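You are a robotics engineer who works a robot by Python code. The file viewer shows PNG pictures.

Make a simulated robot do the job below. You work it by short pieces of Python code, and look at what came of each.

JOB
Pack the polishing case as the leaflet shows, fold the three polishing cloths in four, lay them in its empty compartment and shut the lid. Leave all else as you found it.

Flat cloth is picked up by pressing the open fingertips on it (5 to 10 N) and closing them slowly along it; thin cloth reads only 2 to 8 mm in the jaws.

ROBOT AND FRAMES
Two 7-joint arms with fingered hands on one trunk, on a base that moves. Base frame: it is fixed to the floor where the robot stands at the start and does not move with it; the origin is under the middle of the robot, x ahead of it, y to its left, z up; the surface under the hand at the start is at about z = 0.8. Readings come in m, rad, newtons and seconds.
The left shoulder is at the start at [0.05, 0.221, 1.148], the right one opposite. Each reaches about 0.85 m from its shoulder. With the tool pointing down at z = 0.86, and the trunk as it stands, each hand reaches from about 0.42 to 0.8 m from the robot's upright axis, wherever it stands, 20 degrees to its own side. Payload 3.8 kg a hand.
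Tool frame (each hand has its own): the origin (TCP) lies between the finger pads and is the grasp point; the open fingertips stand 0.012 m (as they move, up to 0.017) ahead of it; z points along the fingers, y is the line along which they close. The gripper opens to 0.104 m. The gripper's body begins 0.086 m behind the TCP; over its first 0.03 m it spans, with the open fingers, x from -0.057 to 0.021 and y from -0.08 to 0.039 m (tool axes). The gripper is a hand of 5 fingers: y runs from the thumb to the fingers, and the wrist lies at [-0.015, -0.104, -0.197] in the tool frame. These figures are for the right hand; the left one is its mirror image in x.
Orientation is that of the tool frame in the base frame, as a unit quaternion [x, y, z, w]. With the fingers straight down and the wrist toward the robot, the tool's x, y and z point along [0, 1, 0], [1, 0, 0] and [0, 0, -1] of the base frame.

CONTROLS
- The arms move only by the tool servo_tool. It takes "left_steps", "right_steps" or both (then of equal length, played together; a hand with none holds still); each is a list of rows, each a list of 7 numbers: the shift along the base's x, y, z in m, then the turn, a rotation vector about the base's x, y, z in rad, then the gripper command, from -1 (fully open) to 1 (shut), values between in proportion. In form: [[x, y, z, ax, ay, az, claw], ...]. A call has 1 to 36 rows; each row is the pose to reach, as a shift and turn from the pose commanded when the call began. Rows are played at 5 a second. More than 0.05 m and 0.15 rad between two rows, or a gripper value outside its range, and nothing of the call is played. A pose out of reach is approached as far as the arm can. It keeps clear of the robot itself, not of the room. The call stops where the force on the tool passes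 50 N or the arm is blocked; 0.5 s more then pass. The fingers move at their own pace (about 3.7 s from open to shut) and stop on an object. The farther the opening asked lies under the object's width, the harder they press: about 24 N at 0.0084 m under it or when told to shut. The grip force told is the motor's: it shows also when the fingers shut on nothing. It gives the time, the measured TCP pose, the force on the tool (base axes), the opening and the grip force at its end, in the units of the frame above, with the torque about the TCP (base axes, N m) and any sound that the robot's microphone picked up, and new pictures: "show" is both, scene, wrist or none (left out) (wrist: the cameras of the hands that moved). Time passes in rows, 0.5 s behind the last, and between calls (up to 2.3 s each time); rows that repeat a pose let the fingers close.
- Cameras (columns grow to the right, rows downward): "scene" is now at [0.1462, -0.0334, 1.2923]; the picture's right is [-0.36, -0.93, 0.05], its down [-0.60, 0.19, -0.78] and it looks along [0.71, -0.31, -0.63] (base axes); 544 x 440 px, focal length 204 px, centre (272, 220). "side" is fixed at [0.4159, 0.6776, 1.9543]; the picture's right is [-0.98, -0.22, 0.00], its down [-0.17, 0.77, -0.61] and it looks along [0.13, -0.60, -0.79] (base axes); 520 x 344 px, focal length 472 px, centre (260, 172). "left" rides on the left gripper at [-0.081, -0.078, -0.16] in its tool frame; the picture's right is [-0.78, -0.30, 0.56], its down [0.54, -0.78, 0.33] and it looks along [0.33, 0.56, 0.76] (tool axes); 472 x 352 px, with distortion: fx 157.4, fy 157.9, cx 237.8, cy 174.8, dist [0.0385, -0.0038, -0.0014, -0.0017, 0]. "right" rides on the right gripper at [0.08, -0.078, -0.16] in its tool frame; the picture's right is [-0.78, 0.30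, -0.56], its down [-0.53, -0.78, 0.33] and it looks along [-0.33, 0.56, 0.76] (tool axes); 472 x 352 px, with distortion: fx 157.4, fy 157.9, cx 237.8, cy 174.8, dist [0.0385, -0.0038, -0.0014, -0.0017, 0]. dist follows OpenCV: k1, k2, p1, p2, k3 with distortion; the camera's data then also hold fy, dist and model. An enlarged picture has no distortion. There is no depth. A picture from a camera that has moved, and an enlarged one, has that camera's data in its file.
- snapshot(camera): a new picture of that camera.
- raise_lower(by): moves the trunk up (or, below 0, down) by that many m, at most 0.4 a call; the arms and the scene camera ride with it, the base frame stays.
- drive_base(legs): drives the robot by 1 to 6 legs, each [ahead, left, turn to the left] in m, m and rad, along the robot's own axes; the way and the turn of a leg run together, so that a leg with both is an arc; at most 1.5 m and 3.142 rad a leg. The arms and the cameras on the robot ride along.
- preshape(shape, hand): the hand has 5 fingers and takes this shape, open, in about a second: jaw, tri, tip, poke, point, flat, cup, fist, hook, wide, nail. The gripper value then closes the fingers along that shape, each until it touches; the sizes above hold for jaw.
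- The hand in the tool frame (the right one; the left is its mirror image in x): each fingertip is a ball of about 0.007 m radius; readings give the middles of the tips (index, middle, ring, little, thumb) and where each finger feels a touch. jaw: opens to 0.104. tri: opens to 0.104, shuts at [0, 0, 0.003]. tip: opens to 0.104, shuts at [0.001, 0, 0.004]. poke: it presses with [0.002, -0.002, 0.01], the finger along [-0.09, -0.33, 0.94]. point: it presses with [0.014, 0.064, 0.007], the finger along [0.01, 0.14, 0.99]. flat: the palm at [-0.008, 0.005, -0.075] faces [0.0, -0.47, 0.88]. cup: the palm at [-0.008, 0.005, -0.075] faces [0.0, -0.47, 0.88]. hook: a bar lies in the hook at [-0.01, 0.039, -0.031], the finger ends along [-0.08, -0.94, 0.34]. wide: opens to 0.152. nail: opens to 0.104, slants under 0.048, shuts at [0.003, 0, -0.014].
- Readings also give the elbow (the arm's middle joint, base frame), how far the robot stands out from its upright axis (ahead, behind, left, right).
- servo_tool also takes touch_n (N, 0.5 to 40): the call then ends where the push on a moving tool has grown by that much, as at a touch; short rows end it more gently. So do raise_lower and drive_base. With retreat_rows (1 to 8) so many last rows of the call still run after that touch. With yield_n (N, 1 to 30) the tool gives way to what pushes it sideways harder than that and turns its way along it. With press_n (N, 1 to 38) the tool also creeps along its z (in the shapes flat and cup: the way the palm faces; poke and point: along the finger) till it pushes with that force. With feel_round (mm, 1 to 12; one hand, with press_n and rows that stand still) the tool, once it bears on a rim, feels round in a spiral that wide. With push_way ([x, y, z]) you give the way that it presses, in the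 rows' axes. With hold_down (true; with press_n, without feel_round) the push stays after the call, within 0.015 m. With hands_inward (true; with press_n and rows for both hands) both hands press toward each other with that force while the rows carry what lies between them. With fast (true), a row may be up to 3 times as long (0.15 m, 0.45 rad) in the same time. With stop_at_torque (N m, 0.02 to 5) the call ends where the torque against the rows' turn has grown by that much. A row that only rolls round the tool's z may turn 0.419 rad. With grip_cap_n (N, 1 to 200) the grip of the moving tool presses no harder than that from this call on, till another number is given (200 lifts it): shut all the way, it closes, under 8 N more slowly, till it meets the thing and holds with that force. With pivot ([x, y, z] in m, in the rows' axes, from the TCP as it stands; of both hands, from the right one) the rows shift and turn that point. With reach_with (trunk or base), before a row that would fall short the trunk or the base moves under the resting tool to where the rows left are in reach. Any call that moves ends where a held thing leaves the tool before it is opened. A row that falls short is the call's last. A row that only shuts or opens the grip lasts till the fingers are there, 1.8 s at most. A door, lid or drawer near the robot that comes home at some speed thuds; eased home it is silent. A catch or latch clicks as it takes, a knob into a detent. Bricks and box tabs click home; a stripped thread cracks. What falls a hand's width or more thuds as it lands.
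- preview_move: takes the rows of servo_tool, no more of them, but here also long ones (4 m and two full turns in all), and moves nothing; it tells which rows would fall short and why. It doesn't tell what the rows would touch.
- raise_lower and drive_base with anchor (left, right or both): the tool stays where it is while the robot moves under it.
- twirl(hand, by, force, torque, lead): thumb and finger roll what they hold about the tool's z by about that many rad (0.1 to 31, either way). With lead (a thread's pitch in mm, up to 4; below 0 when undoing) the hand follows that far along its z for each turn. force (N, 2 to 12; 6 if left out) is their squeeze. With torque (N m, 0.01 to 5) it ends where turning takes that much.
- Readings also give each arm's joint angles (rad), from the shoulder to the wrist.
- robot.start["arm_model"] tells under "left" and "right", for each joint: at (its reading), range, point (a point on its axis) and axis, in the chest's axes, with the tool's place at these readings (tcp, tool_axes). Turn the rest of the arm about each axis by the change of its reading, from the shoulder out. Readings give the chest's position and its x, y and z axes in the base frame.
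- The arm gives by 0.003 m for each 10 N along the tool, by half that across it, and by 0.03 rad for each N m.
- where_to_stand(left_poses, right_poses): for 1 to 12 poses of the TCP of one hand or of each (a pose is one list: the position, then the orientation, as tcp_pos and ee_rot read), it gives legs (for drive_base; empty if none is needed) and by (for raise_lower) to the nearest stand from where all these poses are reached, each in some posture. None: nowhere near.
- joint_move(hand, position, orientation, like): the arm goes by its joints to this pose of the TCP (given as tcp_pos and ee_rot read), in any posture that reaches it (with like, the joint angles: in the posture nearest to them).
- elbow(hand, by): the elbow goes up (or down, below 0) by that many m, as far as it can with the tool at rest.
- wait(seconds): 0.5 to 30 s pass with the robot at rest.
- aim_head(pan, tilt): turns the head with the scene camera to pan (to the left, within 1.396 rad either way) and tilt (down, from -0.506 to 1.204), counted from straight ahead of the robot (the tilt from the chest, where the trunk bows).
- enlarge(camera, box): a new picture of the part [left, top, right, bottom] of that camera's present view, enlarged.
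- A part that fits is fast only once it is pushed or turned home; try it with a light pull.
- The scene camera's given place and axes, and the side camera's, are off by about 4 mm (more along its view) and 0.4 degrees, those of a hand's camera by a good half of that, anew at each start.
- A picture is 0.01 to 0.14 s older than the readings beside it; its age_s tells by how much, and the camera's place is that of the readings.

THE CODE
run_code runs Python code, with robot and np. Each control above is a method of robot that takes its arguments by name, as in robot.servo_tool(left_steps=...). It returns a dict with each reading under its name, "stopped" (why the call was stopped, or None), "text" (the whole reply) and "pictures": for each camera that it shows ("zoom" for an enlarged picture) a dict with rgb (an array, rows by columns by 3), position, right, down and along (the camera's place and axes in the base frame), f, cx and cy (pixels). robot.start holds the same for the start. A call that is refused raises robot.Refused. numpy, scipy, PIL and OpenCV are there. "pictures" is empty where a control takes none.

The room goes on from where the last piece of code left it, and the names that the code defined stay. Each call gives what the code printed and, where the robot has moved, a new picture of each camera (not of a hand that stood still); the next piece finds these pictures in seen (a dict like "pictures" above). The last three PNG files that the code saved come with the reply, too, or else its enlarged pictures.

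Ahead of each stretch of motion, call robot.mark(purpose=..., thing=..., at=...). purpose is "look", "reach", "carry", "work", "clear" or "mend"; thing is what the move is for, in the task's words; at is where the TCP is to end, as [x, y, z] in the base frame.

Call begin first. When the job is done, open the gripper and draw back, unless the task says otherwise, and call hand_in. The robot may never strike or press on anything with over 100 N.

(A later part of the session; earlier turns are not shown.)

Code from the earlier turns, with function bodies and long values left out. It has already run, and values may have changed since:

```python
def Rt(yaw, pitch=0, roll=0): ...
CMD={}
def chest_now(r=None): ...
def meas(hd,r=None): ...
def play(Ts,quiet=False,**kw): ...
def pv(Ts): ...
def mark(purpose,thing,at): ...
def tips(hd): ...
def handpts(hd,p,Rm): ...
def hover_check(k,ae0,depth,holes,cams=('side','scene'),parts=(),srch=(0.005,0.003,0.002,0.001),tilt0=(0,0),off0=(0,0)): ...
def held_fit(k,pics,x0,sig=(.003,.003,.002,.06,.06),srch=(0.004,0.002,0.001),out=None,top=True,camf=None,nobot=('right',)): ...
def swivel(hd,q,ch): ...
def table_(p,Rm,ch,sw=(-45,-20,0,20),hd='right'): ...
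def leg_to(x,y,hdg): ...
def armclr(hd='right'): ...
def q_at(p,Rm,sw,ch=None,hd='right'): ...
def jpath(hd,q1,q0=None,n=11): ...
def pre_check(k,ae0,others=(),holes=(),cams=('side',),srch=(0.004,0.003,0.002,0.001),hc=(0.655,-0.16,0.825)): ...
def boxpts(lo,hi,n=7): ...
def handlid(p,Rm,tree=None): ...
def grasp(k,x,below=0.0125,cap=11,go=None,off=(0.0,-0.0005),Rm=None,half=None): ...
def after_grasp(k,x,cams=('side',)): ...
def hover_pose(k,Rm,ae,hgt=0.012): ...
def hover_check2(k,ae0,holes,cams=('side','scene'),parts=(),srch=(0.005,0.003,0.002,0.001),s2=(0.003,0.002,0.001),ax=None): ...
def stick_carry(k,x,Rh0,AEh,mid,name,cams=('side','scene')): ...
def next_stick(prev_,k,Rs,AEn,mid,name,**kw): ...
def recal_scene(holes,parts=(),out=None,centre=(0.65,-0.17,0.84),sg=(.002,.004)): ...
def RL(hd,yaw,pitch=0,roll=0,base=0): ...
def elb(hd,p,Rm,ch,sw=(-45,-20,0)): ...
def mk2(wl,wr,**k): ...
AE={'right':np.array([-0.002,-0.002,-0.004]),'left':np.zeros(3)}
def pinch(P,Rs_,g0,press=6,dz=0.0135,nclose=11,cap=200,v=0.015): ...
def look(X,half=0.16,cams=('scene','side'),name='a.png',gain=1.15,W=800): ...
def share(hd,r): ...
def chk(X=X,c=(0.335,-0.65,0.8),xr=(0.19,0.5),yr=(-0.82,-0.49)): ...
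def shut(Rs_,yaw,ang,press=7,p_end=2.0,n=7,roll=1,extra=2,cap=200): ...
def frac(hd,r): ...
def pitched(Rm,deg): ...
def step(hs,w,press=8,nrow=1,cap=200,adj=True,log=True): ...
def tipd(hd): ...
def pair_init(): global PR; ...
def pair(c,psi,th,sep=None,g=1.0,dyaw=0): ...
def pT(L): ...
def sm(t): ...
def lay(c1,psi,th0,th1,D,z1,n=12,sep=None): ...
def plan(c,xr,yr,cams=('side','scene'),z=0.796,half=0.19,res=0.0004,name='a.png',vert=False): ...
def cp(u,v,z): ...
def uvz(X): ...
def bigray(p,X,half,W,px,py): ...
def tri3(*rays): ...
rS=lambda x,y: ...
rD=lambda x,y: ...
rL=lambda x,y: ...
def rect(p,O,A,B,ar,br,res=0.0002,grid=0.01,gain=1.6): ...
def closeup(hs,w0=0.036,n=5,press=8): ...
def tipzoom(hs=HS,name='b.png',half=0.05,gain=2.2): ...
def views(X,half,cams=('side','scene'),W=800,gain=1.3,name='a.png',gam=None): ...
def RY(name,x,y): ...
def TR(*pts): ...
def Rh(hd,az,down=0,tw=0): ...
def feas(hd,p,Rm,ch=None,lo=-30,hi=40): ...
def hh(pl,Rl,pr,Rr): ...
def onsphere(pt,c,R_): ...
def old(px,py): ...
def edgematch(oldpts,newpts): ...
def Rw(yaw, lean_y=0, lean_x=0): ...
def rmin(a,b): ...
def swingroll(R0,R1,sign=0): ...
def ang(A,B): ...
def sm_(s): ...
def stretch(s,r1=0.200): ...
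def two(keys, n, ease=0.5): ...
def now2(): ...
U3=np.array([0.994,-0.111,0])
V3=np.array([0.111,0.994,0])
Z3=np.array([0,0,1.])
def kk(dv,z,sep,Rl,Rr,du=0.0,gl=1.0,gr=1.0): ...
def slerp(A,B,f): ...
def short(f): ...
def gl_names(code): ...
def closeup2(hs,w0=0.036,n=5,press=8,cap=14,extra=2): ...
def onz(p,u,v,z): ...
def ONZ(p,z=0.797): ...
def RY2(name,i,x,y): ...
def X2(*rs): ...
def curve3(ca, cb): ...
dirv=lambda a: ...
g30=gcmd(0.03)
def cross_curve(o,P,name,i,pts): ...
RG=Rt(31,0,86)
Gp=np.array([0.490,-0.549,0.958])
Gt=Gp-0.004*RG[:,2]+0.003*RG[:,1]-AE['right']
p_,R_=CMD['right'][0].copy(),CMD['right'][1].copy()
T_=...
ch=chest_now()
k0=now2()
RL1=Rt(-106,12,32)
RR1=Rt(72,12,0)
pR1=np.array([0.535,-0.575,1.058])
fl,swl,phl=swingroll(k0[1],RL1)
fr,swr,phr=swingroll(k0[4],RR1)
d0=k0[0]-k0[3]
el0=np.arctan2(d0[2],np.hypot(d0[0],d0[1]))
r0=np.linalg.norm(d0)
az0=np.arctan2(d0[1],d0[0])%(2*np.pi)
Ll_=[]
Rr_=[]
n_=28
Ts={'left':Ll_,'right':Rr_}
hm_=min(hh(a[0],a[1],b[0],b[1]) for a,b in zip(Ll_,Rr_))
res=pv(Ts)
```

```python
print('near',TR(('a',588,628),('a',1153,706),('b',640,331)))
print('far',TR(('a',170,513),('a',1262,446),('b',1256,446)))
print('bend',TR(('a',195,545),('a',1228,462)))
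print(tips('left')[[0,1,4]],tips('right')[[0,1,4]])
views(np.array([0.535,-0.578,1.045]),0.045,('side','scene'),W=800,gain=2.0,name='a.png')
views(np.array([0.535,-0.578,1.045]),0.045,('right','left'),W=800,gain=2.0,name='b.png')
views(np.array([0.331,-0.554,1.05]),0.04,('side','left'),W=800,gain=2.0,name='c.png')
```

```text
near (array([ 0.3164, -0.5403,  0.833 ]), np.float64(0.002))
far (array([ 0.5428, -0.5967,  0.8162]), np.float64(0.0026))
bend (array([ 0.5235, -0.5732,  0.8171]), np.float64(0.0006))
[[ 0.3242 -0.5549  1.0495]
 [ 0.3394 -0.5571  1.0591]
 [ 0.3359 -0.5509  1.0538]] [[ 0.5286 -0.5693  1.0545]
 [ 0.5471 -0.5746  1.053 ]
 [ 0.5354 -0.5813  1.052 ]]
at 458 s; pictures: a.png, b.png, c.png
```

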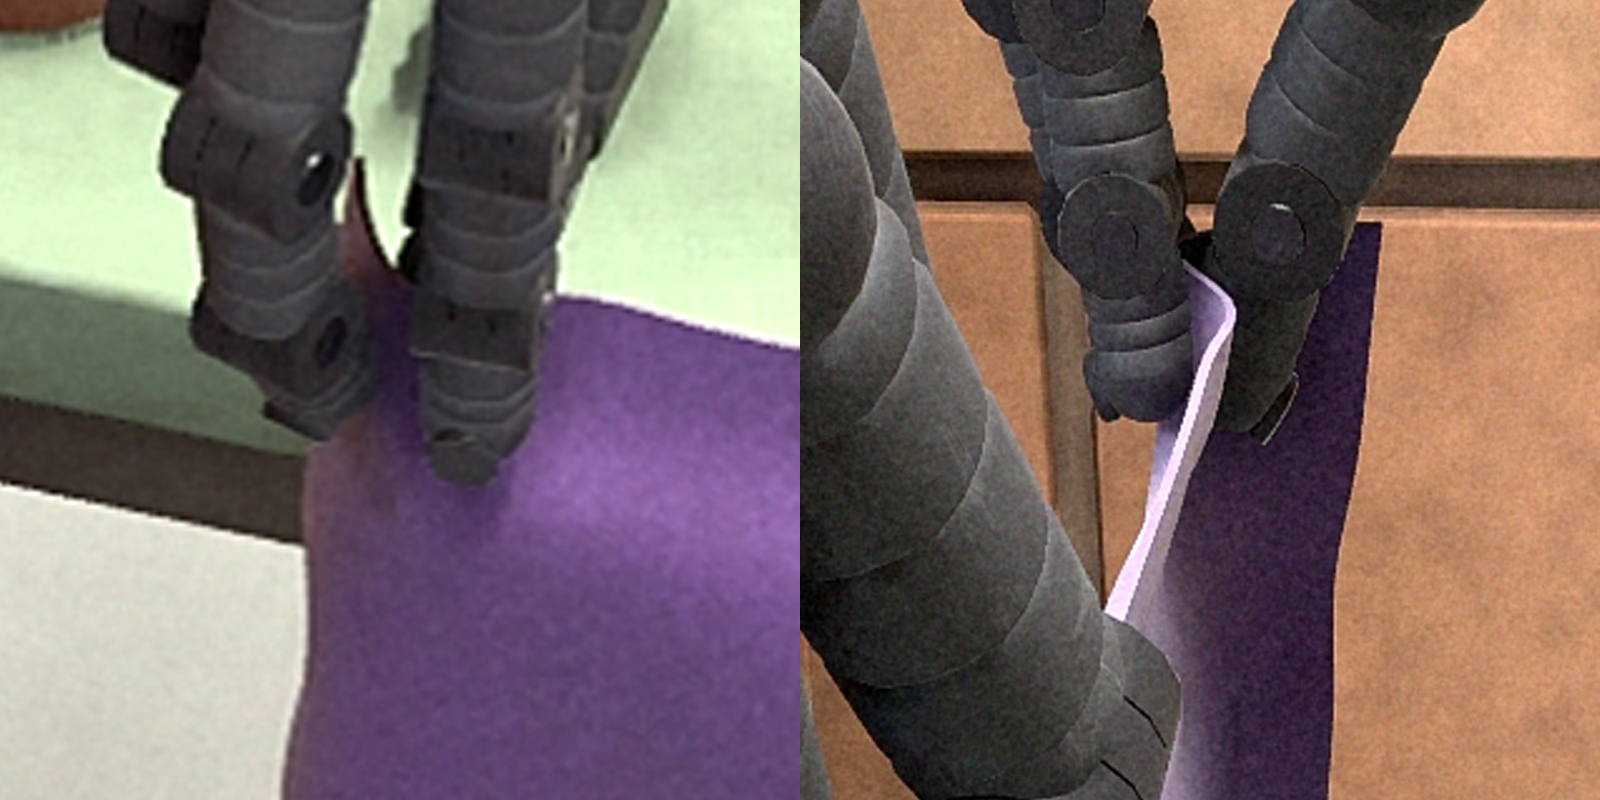

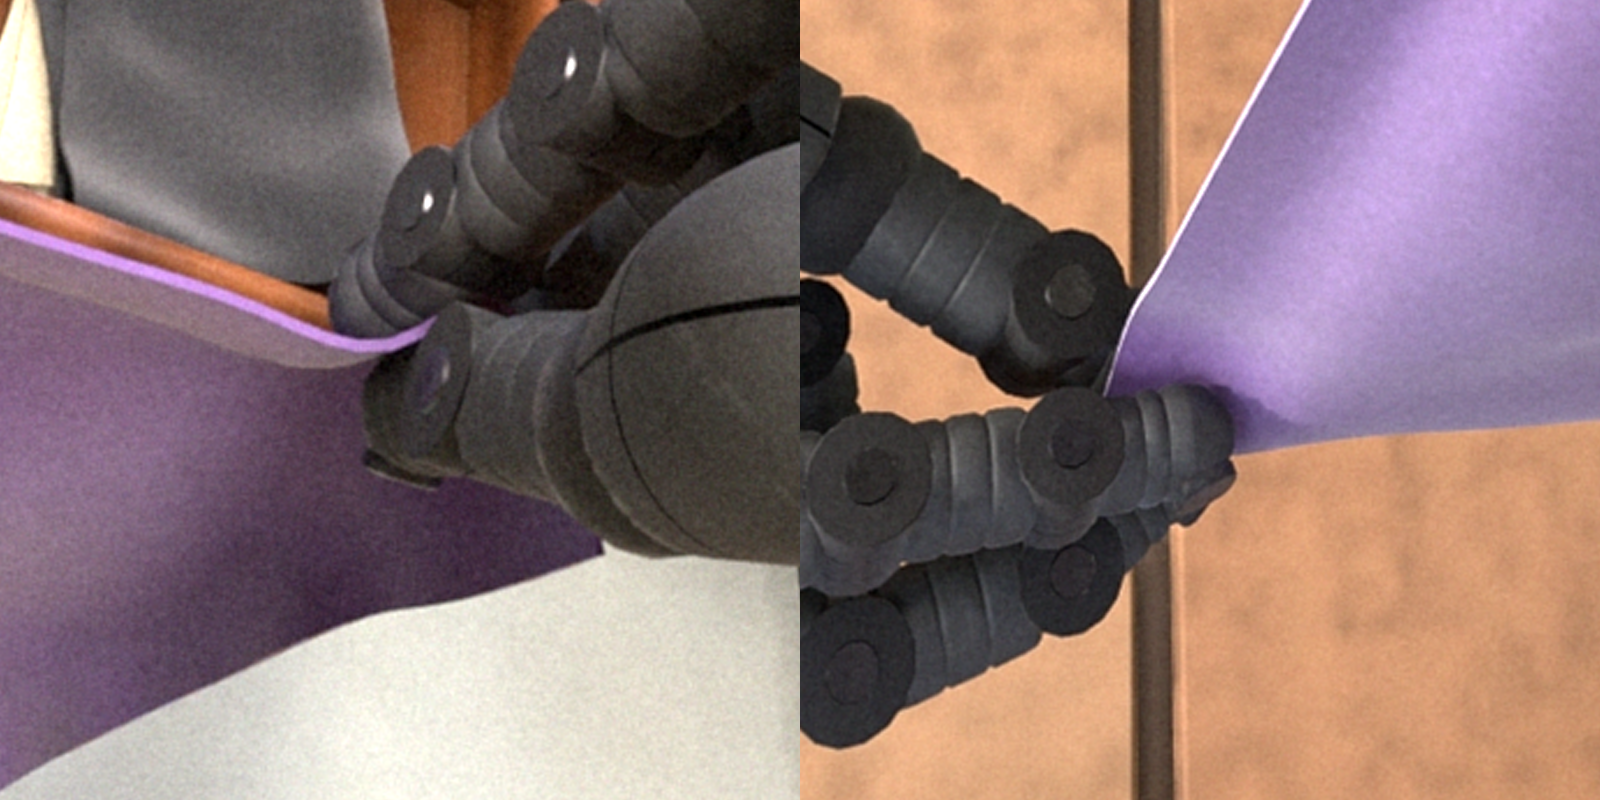

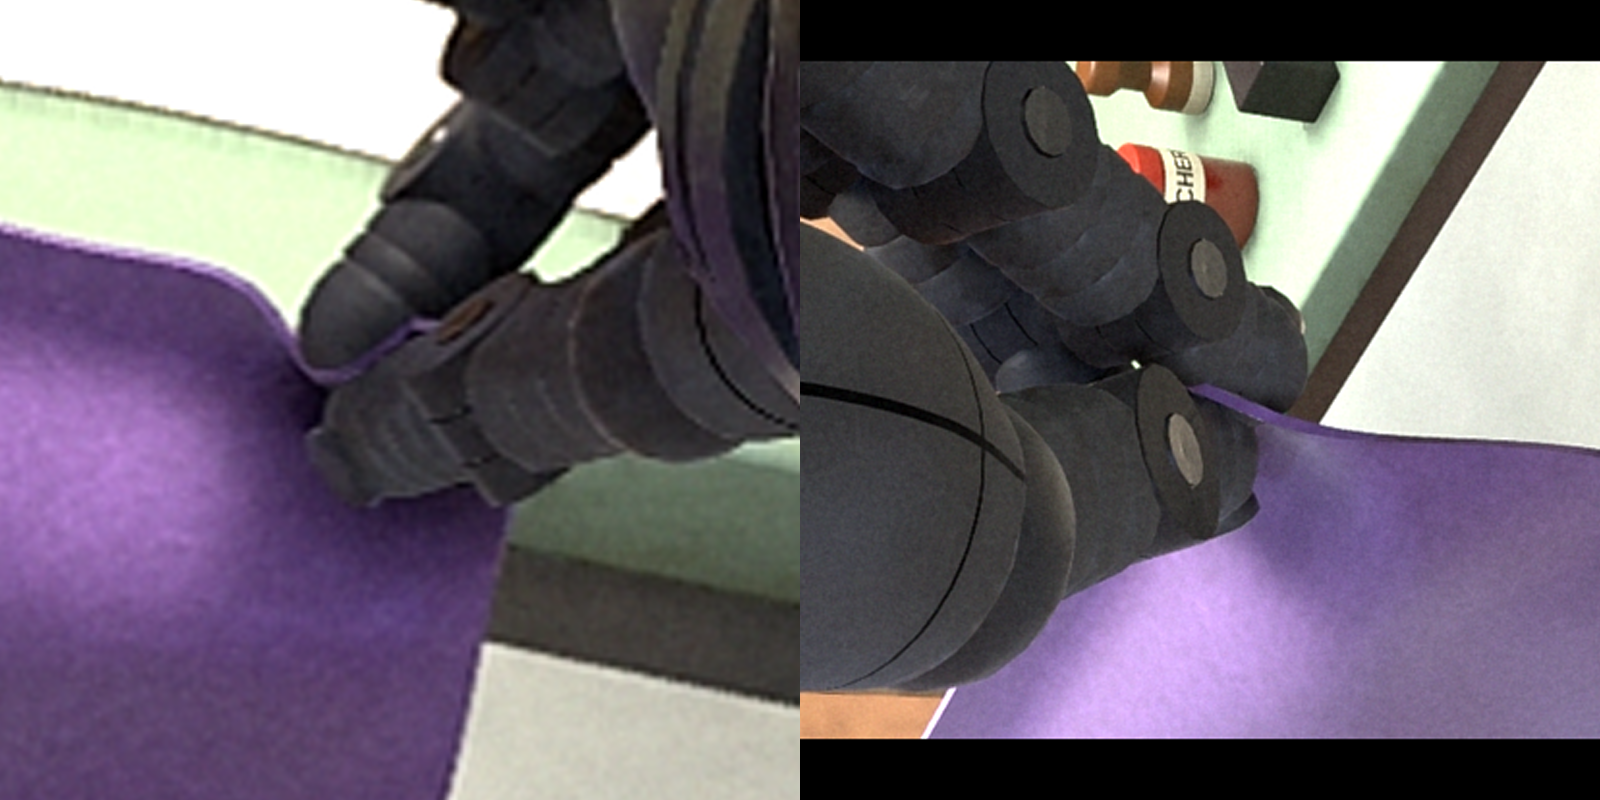

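```python
c0=(CMD['left'][0]+CMD['right'][0])/2; c0[2]=0
def kk2(dv,z,sep,Rl,Rr,du=0.0,dz=0.008):
    c=c0+V3*dv+U3*du+Z3*z
    return (c-U3*sep/2-Z3*dz,Rl,1.0,c+U3*sep/2+Z3*dz,Rr,1.0)
RLa=Rt(-104,8,32); RRa=Rt(82,12,0)
keys=[now2()]+[kk2(*a) for a in [(0.0,1.046,0.199,RL1,Rt(77,12,0),-0.002,0.004),(-0.003,1.036,0.199,RLa,RRa,-0.004),(-0.022,1.027,0.199,RLa,RRa,-0.006),(-0.052,1.022,0.199,RLa,RRa,-0.006),(-0.078,1.015,0.199,RLa,RRa,-0.006),(-0.103,1.002,0.199,RLa,RRa,-0.006),(-0.146,0.963,0.199,RLa,Rt(82,10,0),-0.006),(-0.166,0.931,0.199,RLa,Rt(82,5,0),-0.006)]]
Ts=two(keys,24)
res=pv(Ts); print(res, Ts['left'][-1][0], Ts['right'][-1][0],min(hh(a[0],a[1],b[0],b[1]) for a,b in zip(Ts['left'],Ts['right'])))
if 'every row' in res:
    mark('work','purple polishing cloth: lay its lower half flat',Ts['left'][-1][0])
    r=play(Ts,grip_cap_n=10)
    X=np.array([0.42,-0.67,0.84])
    views(X,0.17,('side','scene'),W=800,gain=1.5,name='a.png')
    views(X,0.17,('left','right'),W=800,gain=1.5,name='b.png')
```

```text
every row is in reach [ 0.3093 -0.7175  0.923 ] [ 0.5071 -0.7396  0.939 ] 0.11376253718903048
t 463.4 stopped: None
  left [ 0.3084 -0.7188  0.9227] ypr [-104.1   -8.2   32.1] F [1.3, -0.4, -0.1] w 0.0 gf 9.8 q [2.08, 0.64, -1.75, 2.24, 1.15, -0.6, 0.03] elb [0.2501, -0.245, 1.1239]
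  right [ 0.5074 -0.7393  0.9387] ypr [81.6 -5.  -0.1] F [-1.0, 0.0, -0.3] w 0.0 gf 10.3 q [1.69, 0.56, -1.14, 1.14, 1.92, -1.42, -0.95] elb [0.2039, -0.969, 1.0433]
  | left joints allow a turn about the tool's z of: [3.316, -1.745]
  | right joints allow a turn about the tool's z of: [3.491, -0.698]
at 464 s; pictures: scene, right, left, side, a.png, b.png
```

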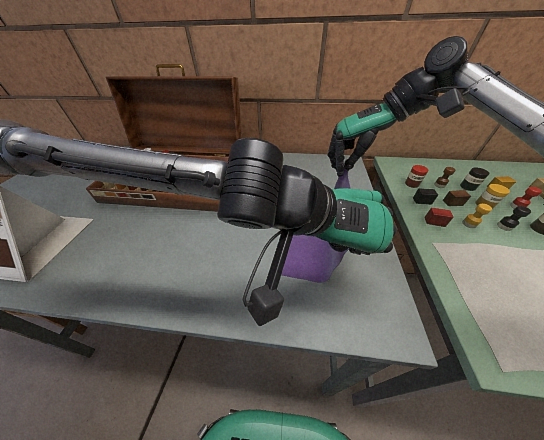

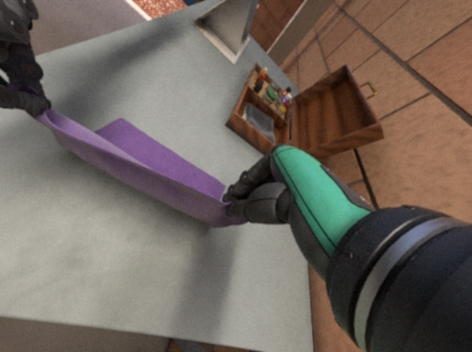

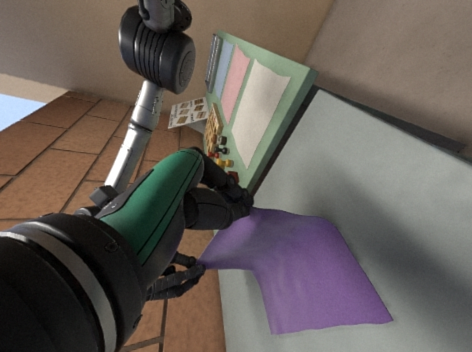

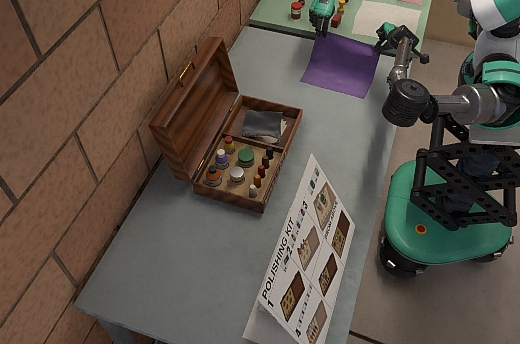

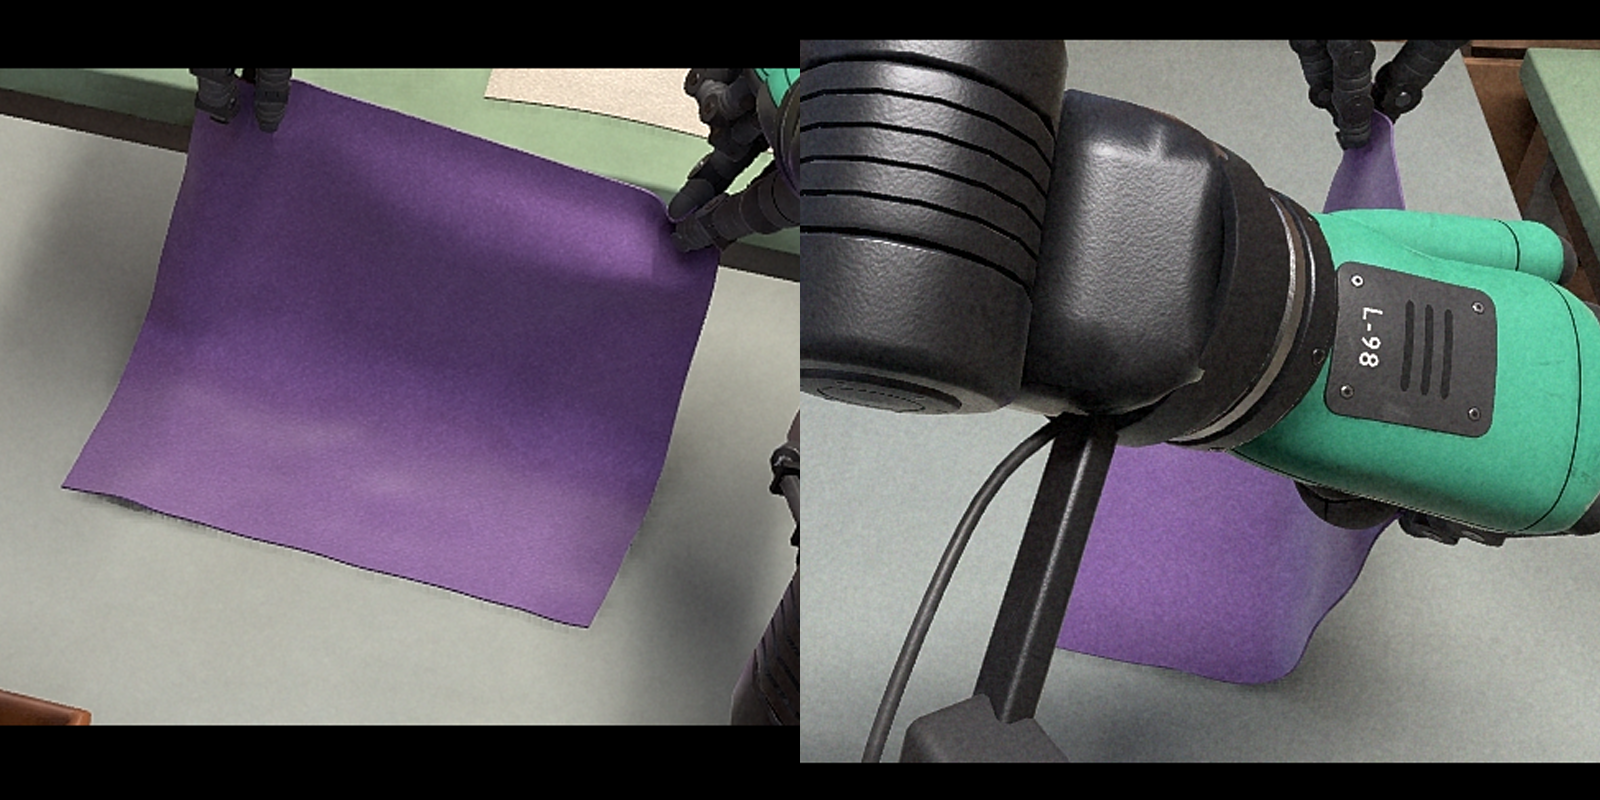

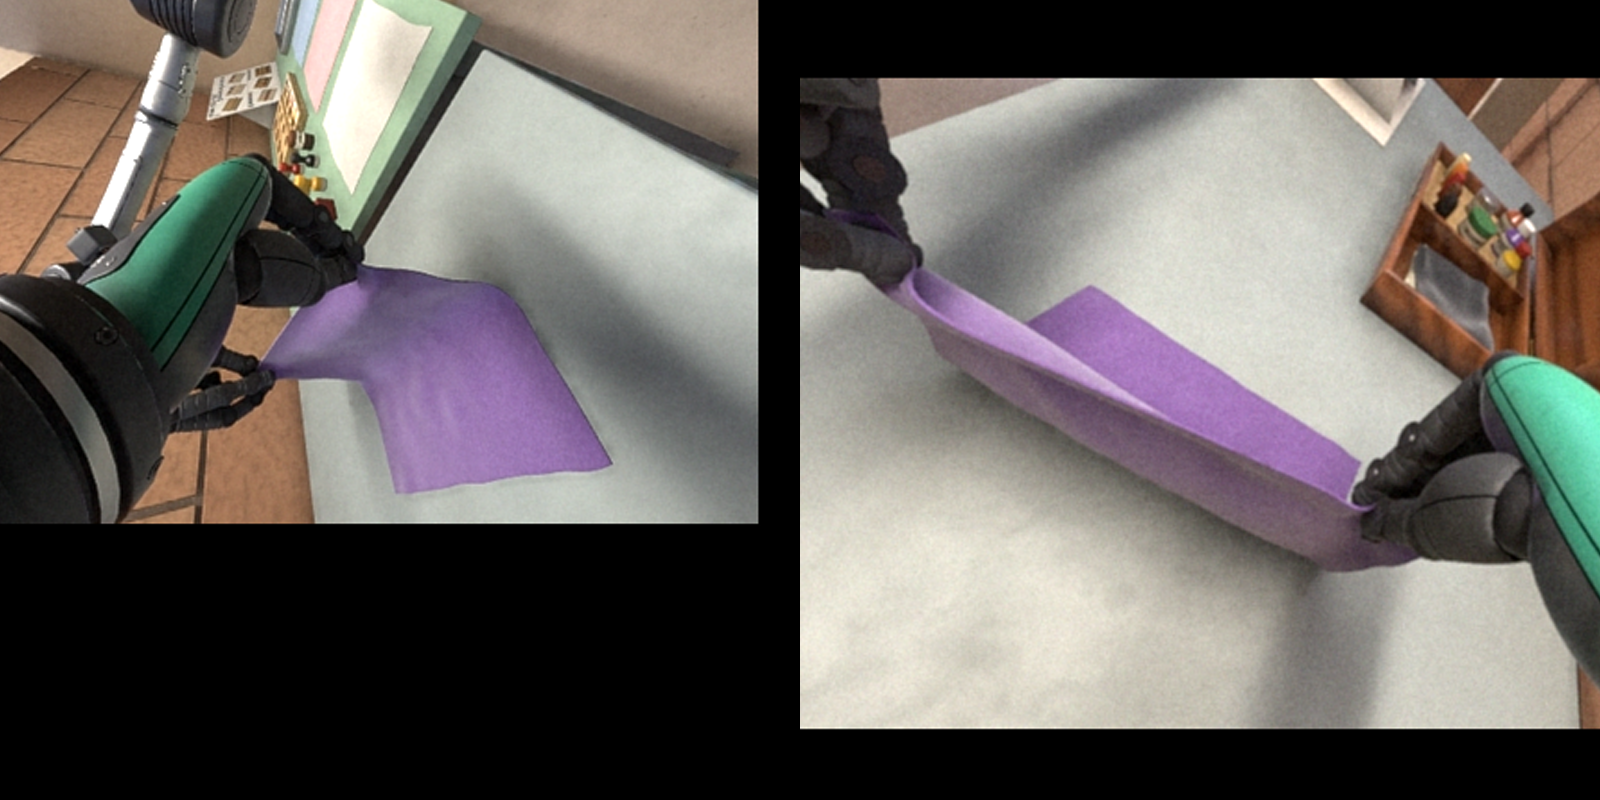

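```python
Bn_,e1_=TR(('a',588,627),('b',612,464),('b',1091,286)); Bf_,e2_=TR(('a',62,487),('b',396,493),('b',1359,462))
print(Bn_,e1_,Bf_,e2_)
ee=(Bf_-Bn_)*[1,1,0]; print(np.linalg.norm(ee)); ee/=np.linalg.norm(ee); nn=np.array([ee[1],-ee[0],0]); print(np.degrees(np.arctan2(ee[1],ee[0])))
tl_=tips('left'); tr_=tips('right')
offL=(tl_[4]*2+tl_[0]+tl_[1])/4-meas('left')[0]; offR=(tr_[4]*2+tr_[0]+tr_[1])/4-meas('right')[0]; print(offL,offR)
cl_=Bn_*[1,1,0]+0.021*ee+0.036*nn; cr_=Bf_*[1,1,0]-0.029*ee+0.018*nn
print(cl_,cr_,np.linalg.norm(cl_-cr_), np.linalg.norm(meas('left')[0]+offL-meas('right')[0]-offR))
plan(np.array([0.42,-0.66,0.80]),(0.26,0.58),(-0.78,-0.56),cams=('side','right'),z=0.796,half=0.17,res=0.0005,name='c.png')
```

```text
[ 0.3233 -0.5938  0.7942] 0.0006 [ 0.5612 -0.6328  0.7925] 0.0017
0.24107552758419928
-9.309940174986043
[ 0.003   0.0011 -0.0036] [ 0.0021 -0.0024 -0.0051]
[ 0.3382 -0.6327  0.    ] [ 0.5297 -0.6459  0.    ] 0.19192148718051386 0.20004005289194826
at 464 s; pictures: c.png
```

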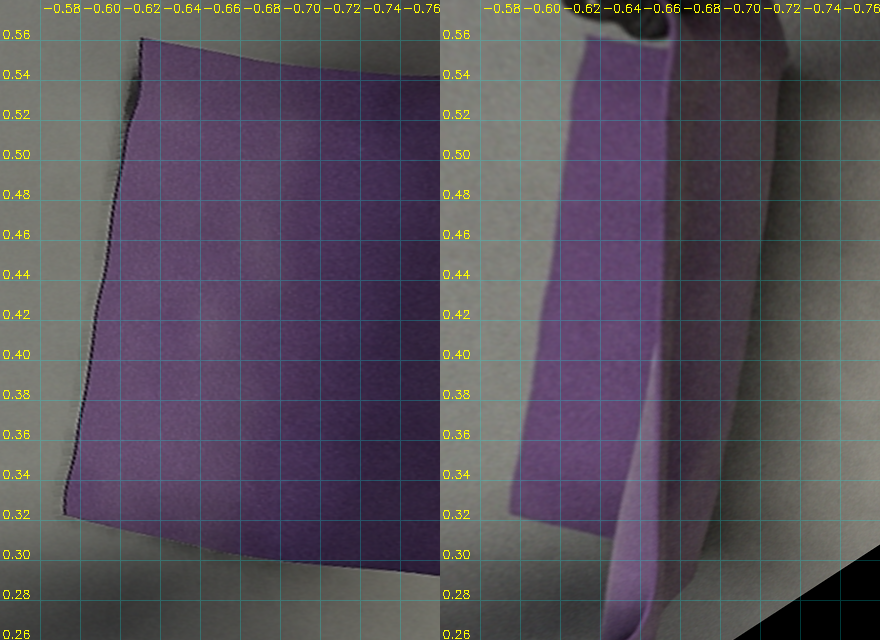

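```python
Bf_=np.array([0.561,-0.6315,0.795])
cl_=Bn_*[1,1,0]+0.018*ee+0.029*nn; cr_=Bf_*[1,1,0]-0.026*ee+0.016*nn
pl1=cl_-offL*[1,1,0]+[0,0.001,0]; pr1=cr_-offR*[1,1,0]+[0,0.001,0]; print(pl1,pr1,np.linalg.norm(pl1-pr1))
k0=now2(); RLe=Rt(-106,24,27); RRe=Rt(76,-22,0)
keys=[k0]
for f_,zl_,zr_,fo in [(0.40,0.905,0.917,0.35),(0.70,0.881,0.888,0.65),(0.90,0.853,0.854,0.87),(1.0,0.826,0.821,1.0)]:
    pl=k0[0]+(pl1-k0[0])*f_; pr=k0[3]+(pr1-k0[3])*f_; pl[2]=zl_; pr[2]=zr_
    keys.append((pl,slerp(k0[1],RLe,fo),1.0,pr,slerp(k0[4],RRe,fo),1.0))
Ts=two(keys,14)
print([round(float(np.linalg.norm(a[0]-b[0])),4) for a,b in zip(Ts['left'],Ts['right'])])
print('left cam',keys[-1][0]+RLe@np.array([-0.081,-0.078,-0.16]), 'lowest',(lambda A:(A[:,2]-A[:,3]).min())(handpts('left',keys[-1][0],RLe)))
res=pv(Ts); print(res)
if 'every row' in res:
    mark('work','purple polishing cloth: fold it in half',keys[-1][0])
    r=play(Ts,grip_cap_n=10)
    plan(np.array([0.43,-0.67,0.80]),(0.27,0.59),(-0.79,-0.57),cams=('side','right'),z=0.80,half=0.17,res=0.0005,name='c.png')
    X=np.array([0.43,-0.67,0.81])
    views(X,0.16,('side','left'),W=800,gain=1.5,name='a.png')
```

```text
[ 0.3334 -0.6254  0.    ] [ 0.5307 -0.6397  0.    ] 0.19783419785469517
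[0.1996, 0.1994, 0.1992, 0.199, 0.1988, 0.1986, 0.1984, 0.1982, 0.1981, 0.198, 0.1979, 0.1979, 0.1979, 0.1979]
left cam [ 0.2257 -0.4757  0.8909] lowest 0.799903967121369
every row is in reach
t 466.9 stopped: None
  left [ 0.3329 -0.6257  0.8259] ypr [-105.6  -24.    26.9] F [0.6, -0.5, 0.0] w 0.0 gf 9.9 q [1.66, 1.07, -1.76, 2.2, 1.99, -0.26, -1.2] elb [0.179, -0.148, 1.028]
  right [ 0.5307 -0.6399  0.8211] ypr [75.6 22.1 -0.1] F [-0.2, 0.1, 0.4] w 0.0 gf 10.4 q [1.74, 0.04, -1.45, 0.72, 1.61, -1.4, -0.75] elb [0.2491, -0.8219, 1.041]
  | left joints allow a turn about the tool's z of: [4.538, -0.175]
  | right joints allow a turn about the tool's z of: [2.269, -0.175]
at 467 s; pictures: scene, right, left, side, c.png, a.png
```

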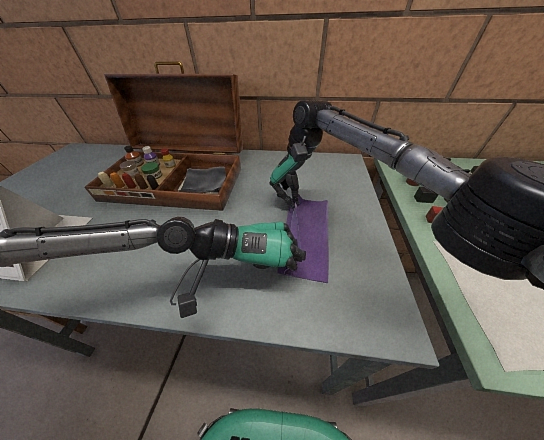

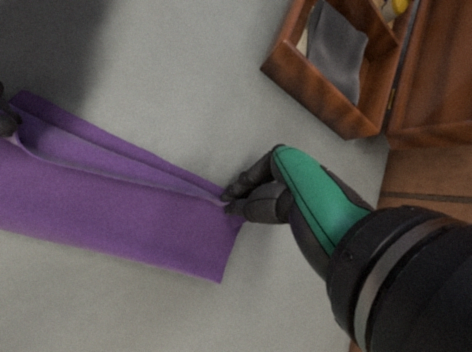

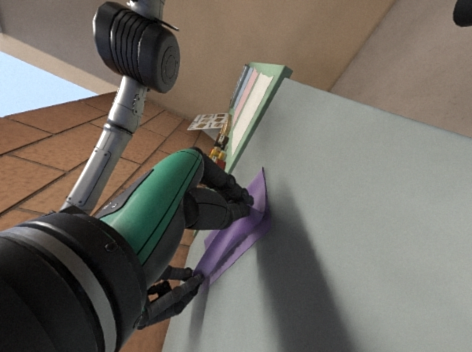

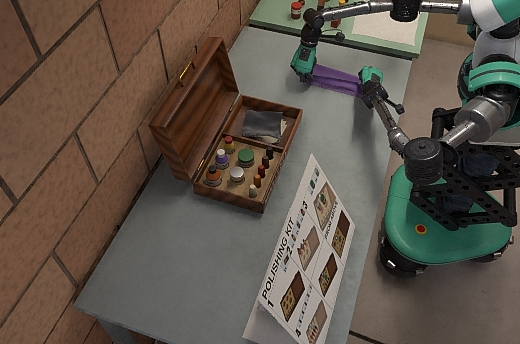

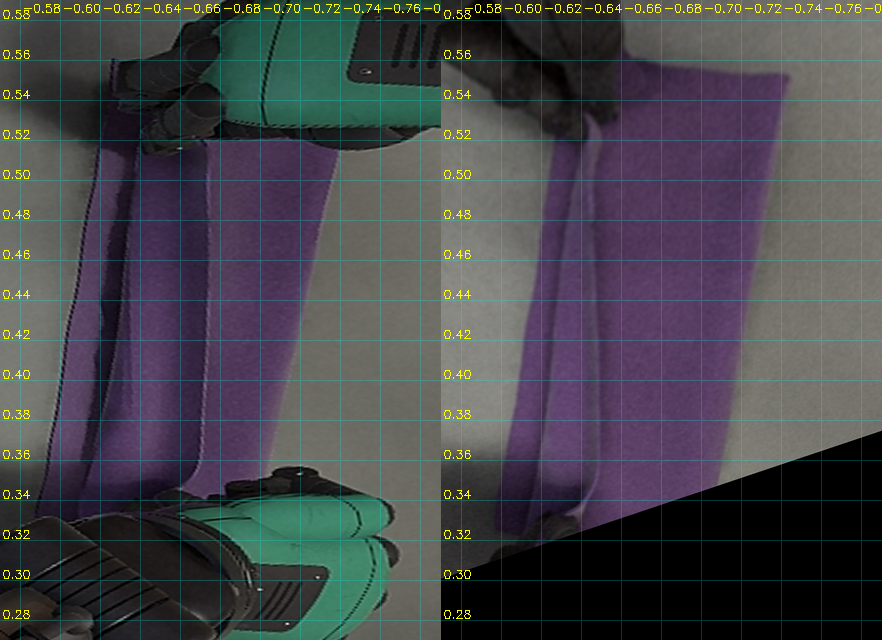

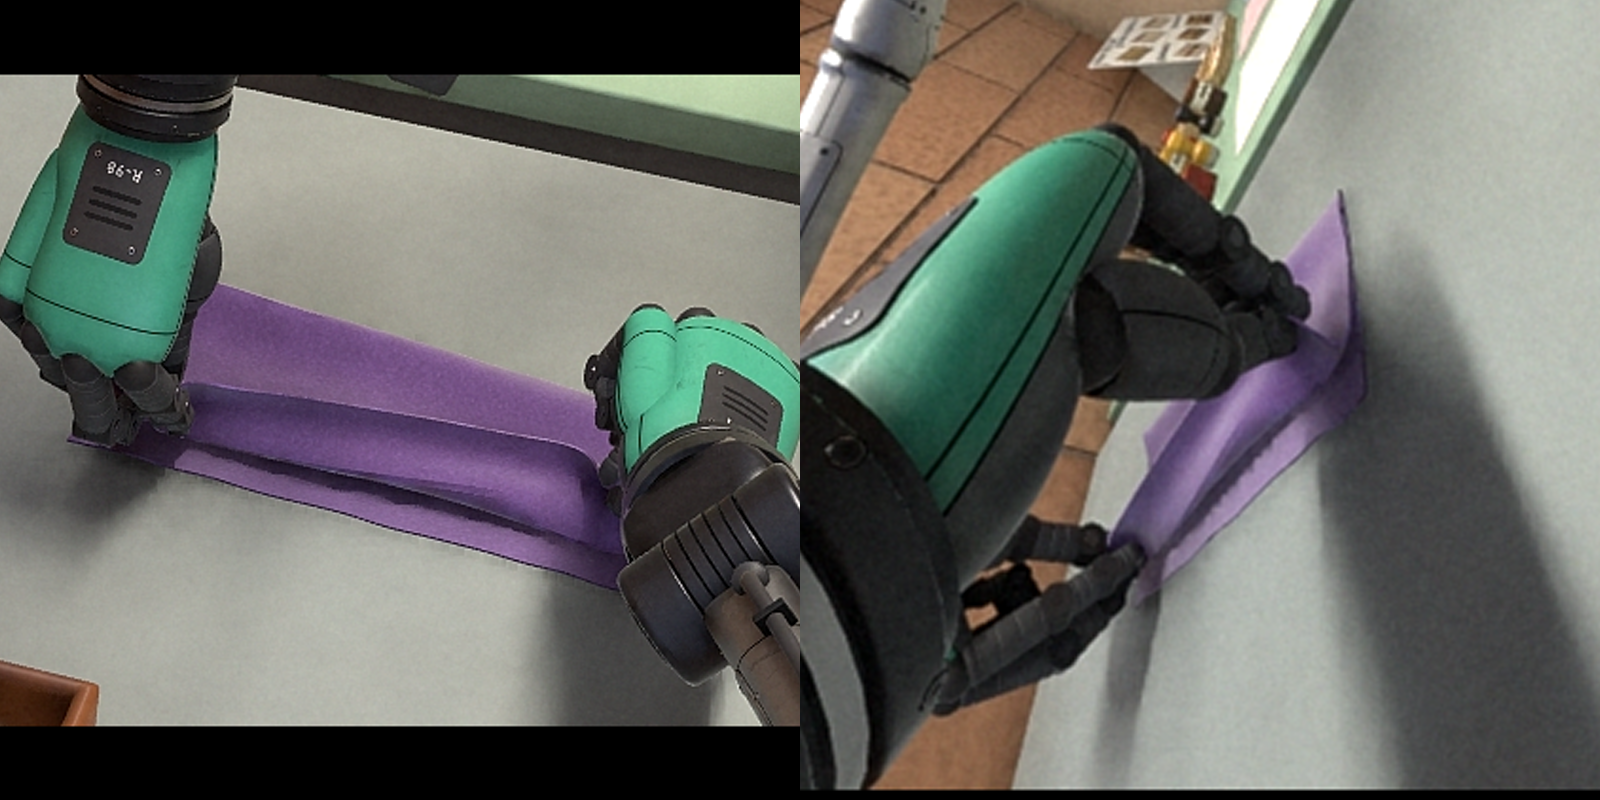

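```python
views(np.array([0.32,-0.66,0.805]),0.07,('scene','left'),W=800,gain=1.8,name='a.png')
views(np.array([0.55,-0.69,0.805]),0.07,('scene','right'),W=800,gain=1.8,name='b.png')
```

```text
at 467 s; pictures: a.png, b.png
```

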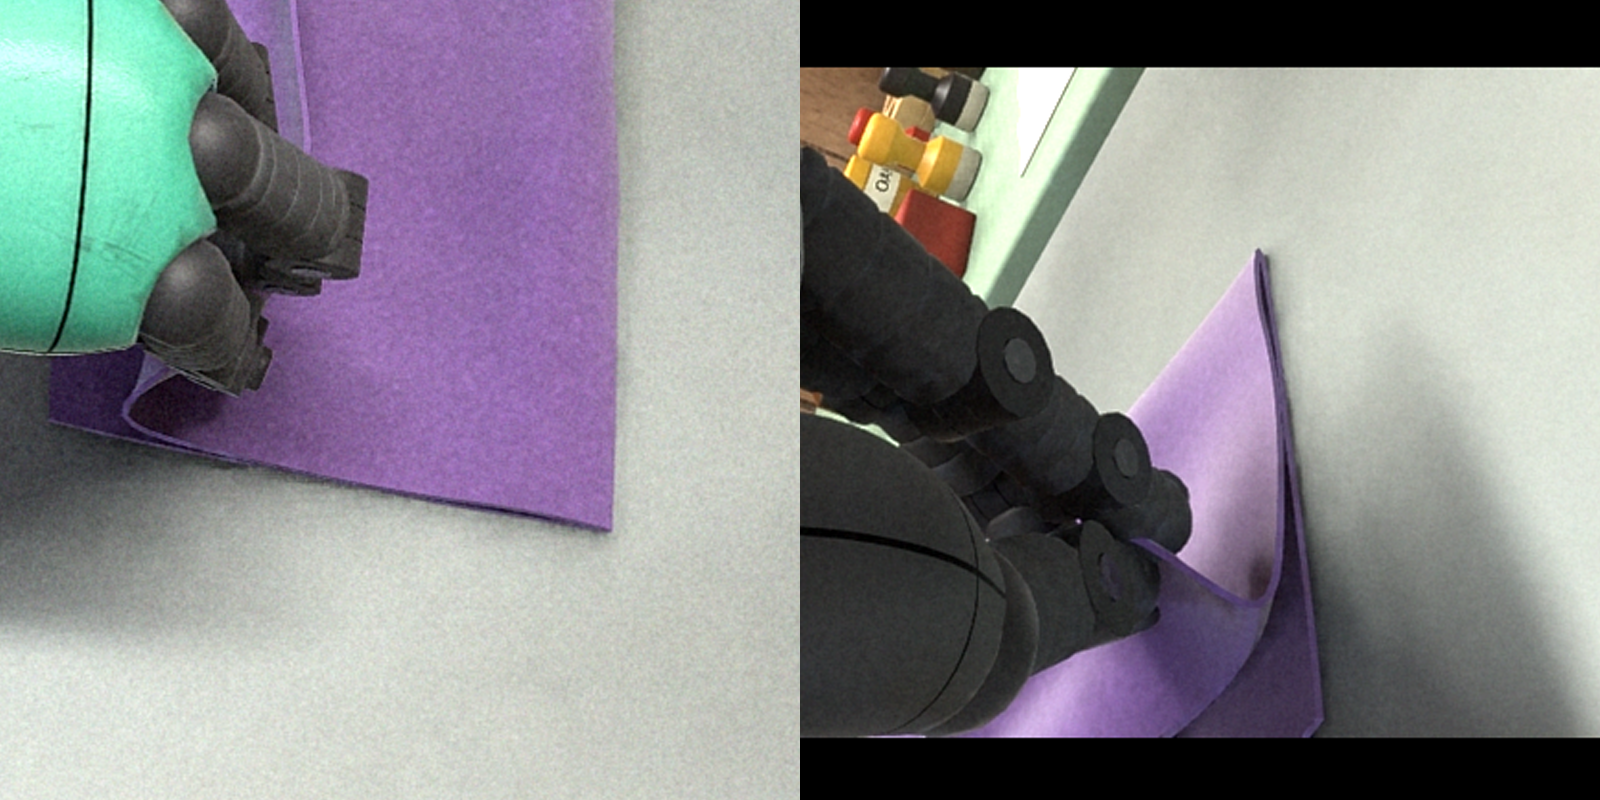

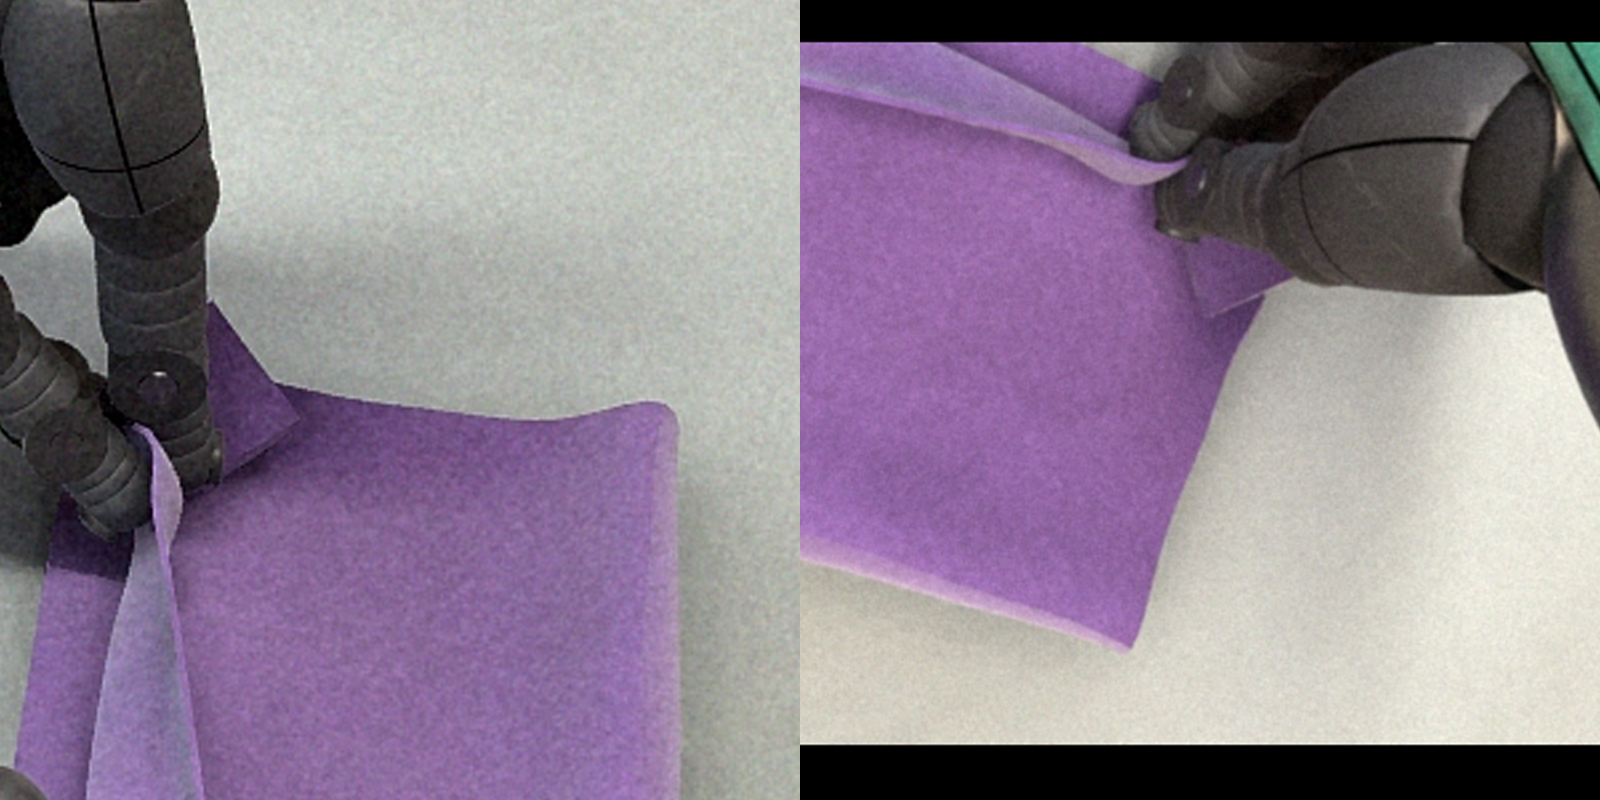

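```python
cn_=TR(('a',611,530),('a',1260,250)); bn_=TR(('a',50,422),('a',1323,720)); print(cn_,bn_,np.linalg.norm(cn_[0]-bn_[0]))
bend_=TR(('a',127,413),('a',1258,602)); print('bend',bend_,np.linalg.norm(bend_[0]-cn_[0]))
cf_=TR(('b',676,420),('b',1131,650)); print(cf_,np.linalg.norm(cf_[0]-Bf_))
print(TR(('b',300,418),('b',1212,316)),TR(('b',213,300),('b',1212,316)))
print(tips('left')[[0,1,4]],tips('right')[[0,1,4]])
```

```text
(array([ 0.301 , -0.6976,  0.794 ]), np.float64(0.0015)) (array([ 0.3237, -0.5939,  0.7928]), np.float64(0.0012)) 0.10616223433971236
bend (array([ 0.3195, -0.6086,  0.8029]), np.float64(0.001)) 0.09133706805016238
(array([ 0.5523, -0.7429,  0.799 ]), np.float64(0.0021)) 0.11181077765582356
(array([ 0.549 , -0.6726,  0.8018]), np.float64(0.0003)) (array([ 0.5238, -0.6572,  0.8505]), np.float64(0.0059))
[[ 0.3251 -0.6275  0.8188]
 [ 0.3414 -0.6287  0.8265]
 [ 0.3374 -0.6233  0.8207]] [[ 0.5207 -0.6375  0.8168]
 [ 0.539  -0.6419  0.8147]
 [ 0.5293 -0.647   0.8197]]
at 467 s; pictures: none, as the robot has not moved
```

```python
k0=now2()
nn2=np.array([-0.19,-0.982,0.0])
def cpos(dl,hl,dr,hr):
    a=Bn_*[1,1,0]+0.018*ee+dl*nn2+Z3*(0.796+hl)-offL
    b=Bf_*[1,1,0]-0.0245*ee+dr*nn*1.0+Z3*(0.796+hr)-offR
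    return a,b
seq=[(0.05,0.068,0.04,0.075,12,-12),(0.09,0.096,0.082,0.106,4,-2),(0.135,0.094,0.128,0.110,0,5),(0.162,0.074,0.155,0.092,-2,8),(0.128,0.078,0.118,0.097,4,2),(0.088,0.070,0.07,0.085,14,-10),(0.060,0.048,0.04,0.056,22,-18),(0.043,0.025,0.022,0.022,27,-23)]
keys=[k0]
for dl,hl,dr,hr,ptl,ptr in seq:
    a,b=cpos(dl,hl,dr,hr); keys.append((a,Rt(-106,ptl,28),1.0,b,Rt(77,ptr,0),1.0))
print([round(float(np.linalg.norm(k_[0]-k_[3])),4) for k_ in keys])
Ts=two(keys,32,ease=0.3)
print(max(round(float(np.linalg.norm(a[0]-b[0])),4) for a,b in zip(Ts['left'],Ts['right'])),keys[-1][0],keys[-1][3])
res=pv(Ts); print(res)
```

```text
[0.1979, 0.2007, 0.2018, 0.2035, 0.2044, 0.2038, 0.203, 0.202, 0.2014]
0.2044 [ 0.3299 -0.64    0.8246] [ 0.5312 -0.6468  0.8231]
every row is in reach
at 467 s; pictures: scene, side
```

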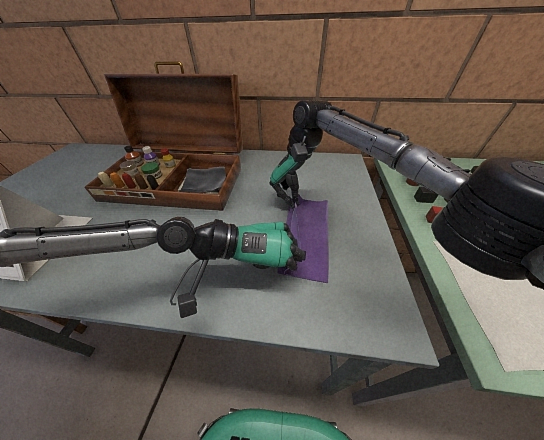

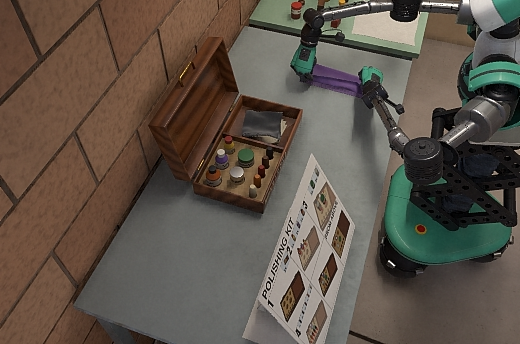

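```python
for i in range(len(Ts['left'])):
    a,b=Ts['left'][i],Ts['right'][i]; m_=(a[0]+b[0])/2; d_=(b[0]-a[0]); d_=d_/np.linalg.norm(d_)*0.198/2
    Ts['left'][i]=(m_-d_,a[1],1.0); Ts['right'][i]=(m_+d_,b[1],1.0)
mark('mend','purple polishing cloth: move the crease to the middle',Ts['left'][-1][0])
r=play(Ts,grip_cap_n=10)
views(np.array([0.32,-0.66,0.805]),0.08,('scene','left'),W=800,gain=1.8,name='a.png')
views(np.array([0.55,-0.69,0.805]),0.08,('scene','right'),W=800,gain=1.8,name='b.png')
plan(np.array([0.43,-0.67,0.80]),(0.27,0.59),(-0.79,-0.57),cams=('side','right','scene'),z=0.798,half=0.17,res=0.0005,name='c.png')
```

```text
t 473.8 stopped: None
  left [ 0.331  -0.641   0.8251] ypr [-105.7  -27.2   27.9] F [0.6, -0.7, -0.4] w 0.0 gf 10.2 q [1.57, 1.04, -1.7, 2.19, 2.0, -0.22, -1.24] elb [0.1821, -0.1529, 1.013]
  right [ 0.5297 -0.6468  0.8225] ypr [76.5 23.  -0.2] F [0.1, -0.1, 0.1] w 0.0 gf 10.1 q [1.75, 0.05, -1.45, 0.73, 1.6, -1.42, -0.76] elb [0.2491, -0.8248, 1.0412]
  | left joints allow a turn about the tool's z of: [4.538, -1.222]
  | right joints allow a turn about the tool's z of: [2.269, -0.175]
at 474 s; pictures: scene, right, left, side, a.png, b.png, c.png
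```

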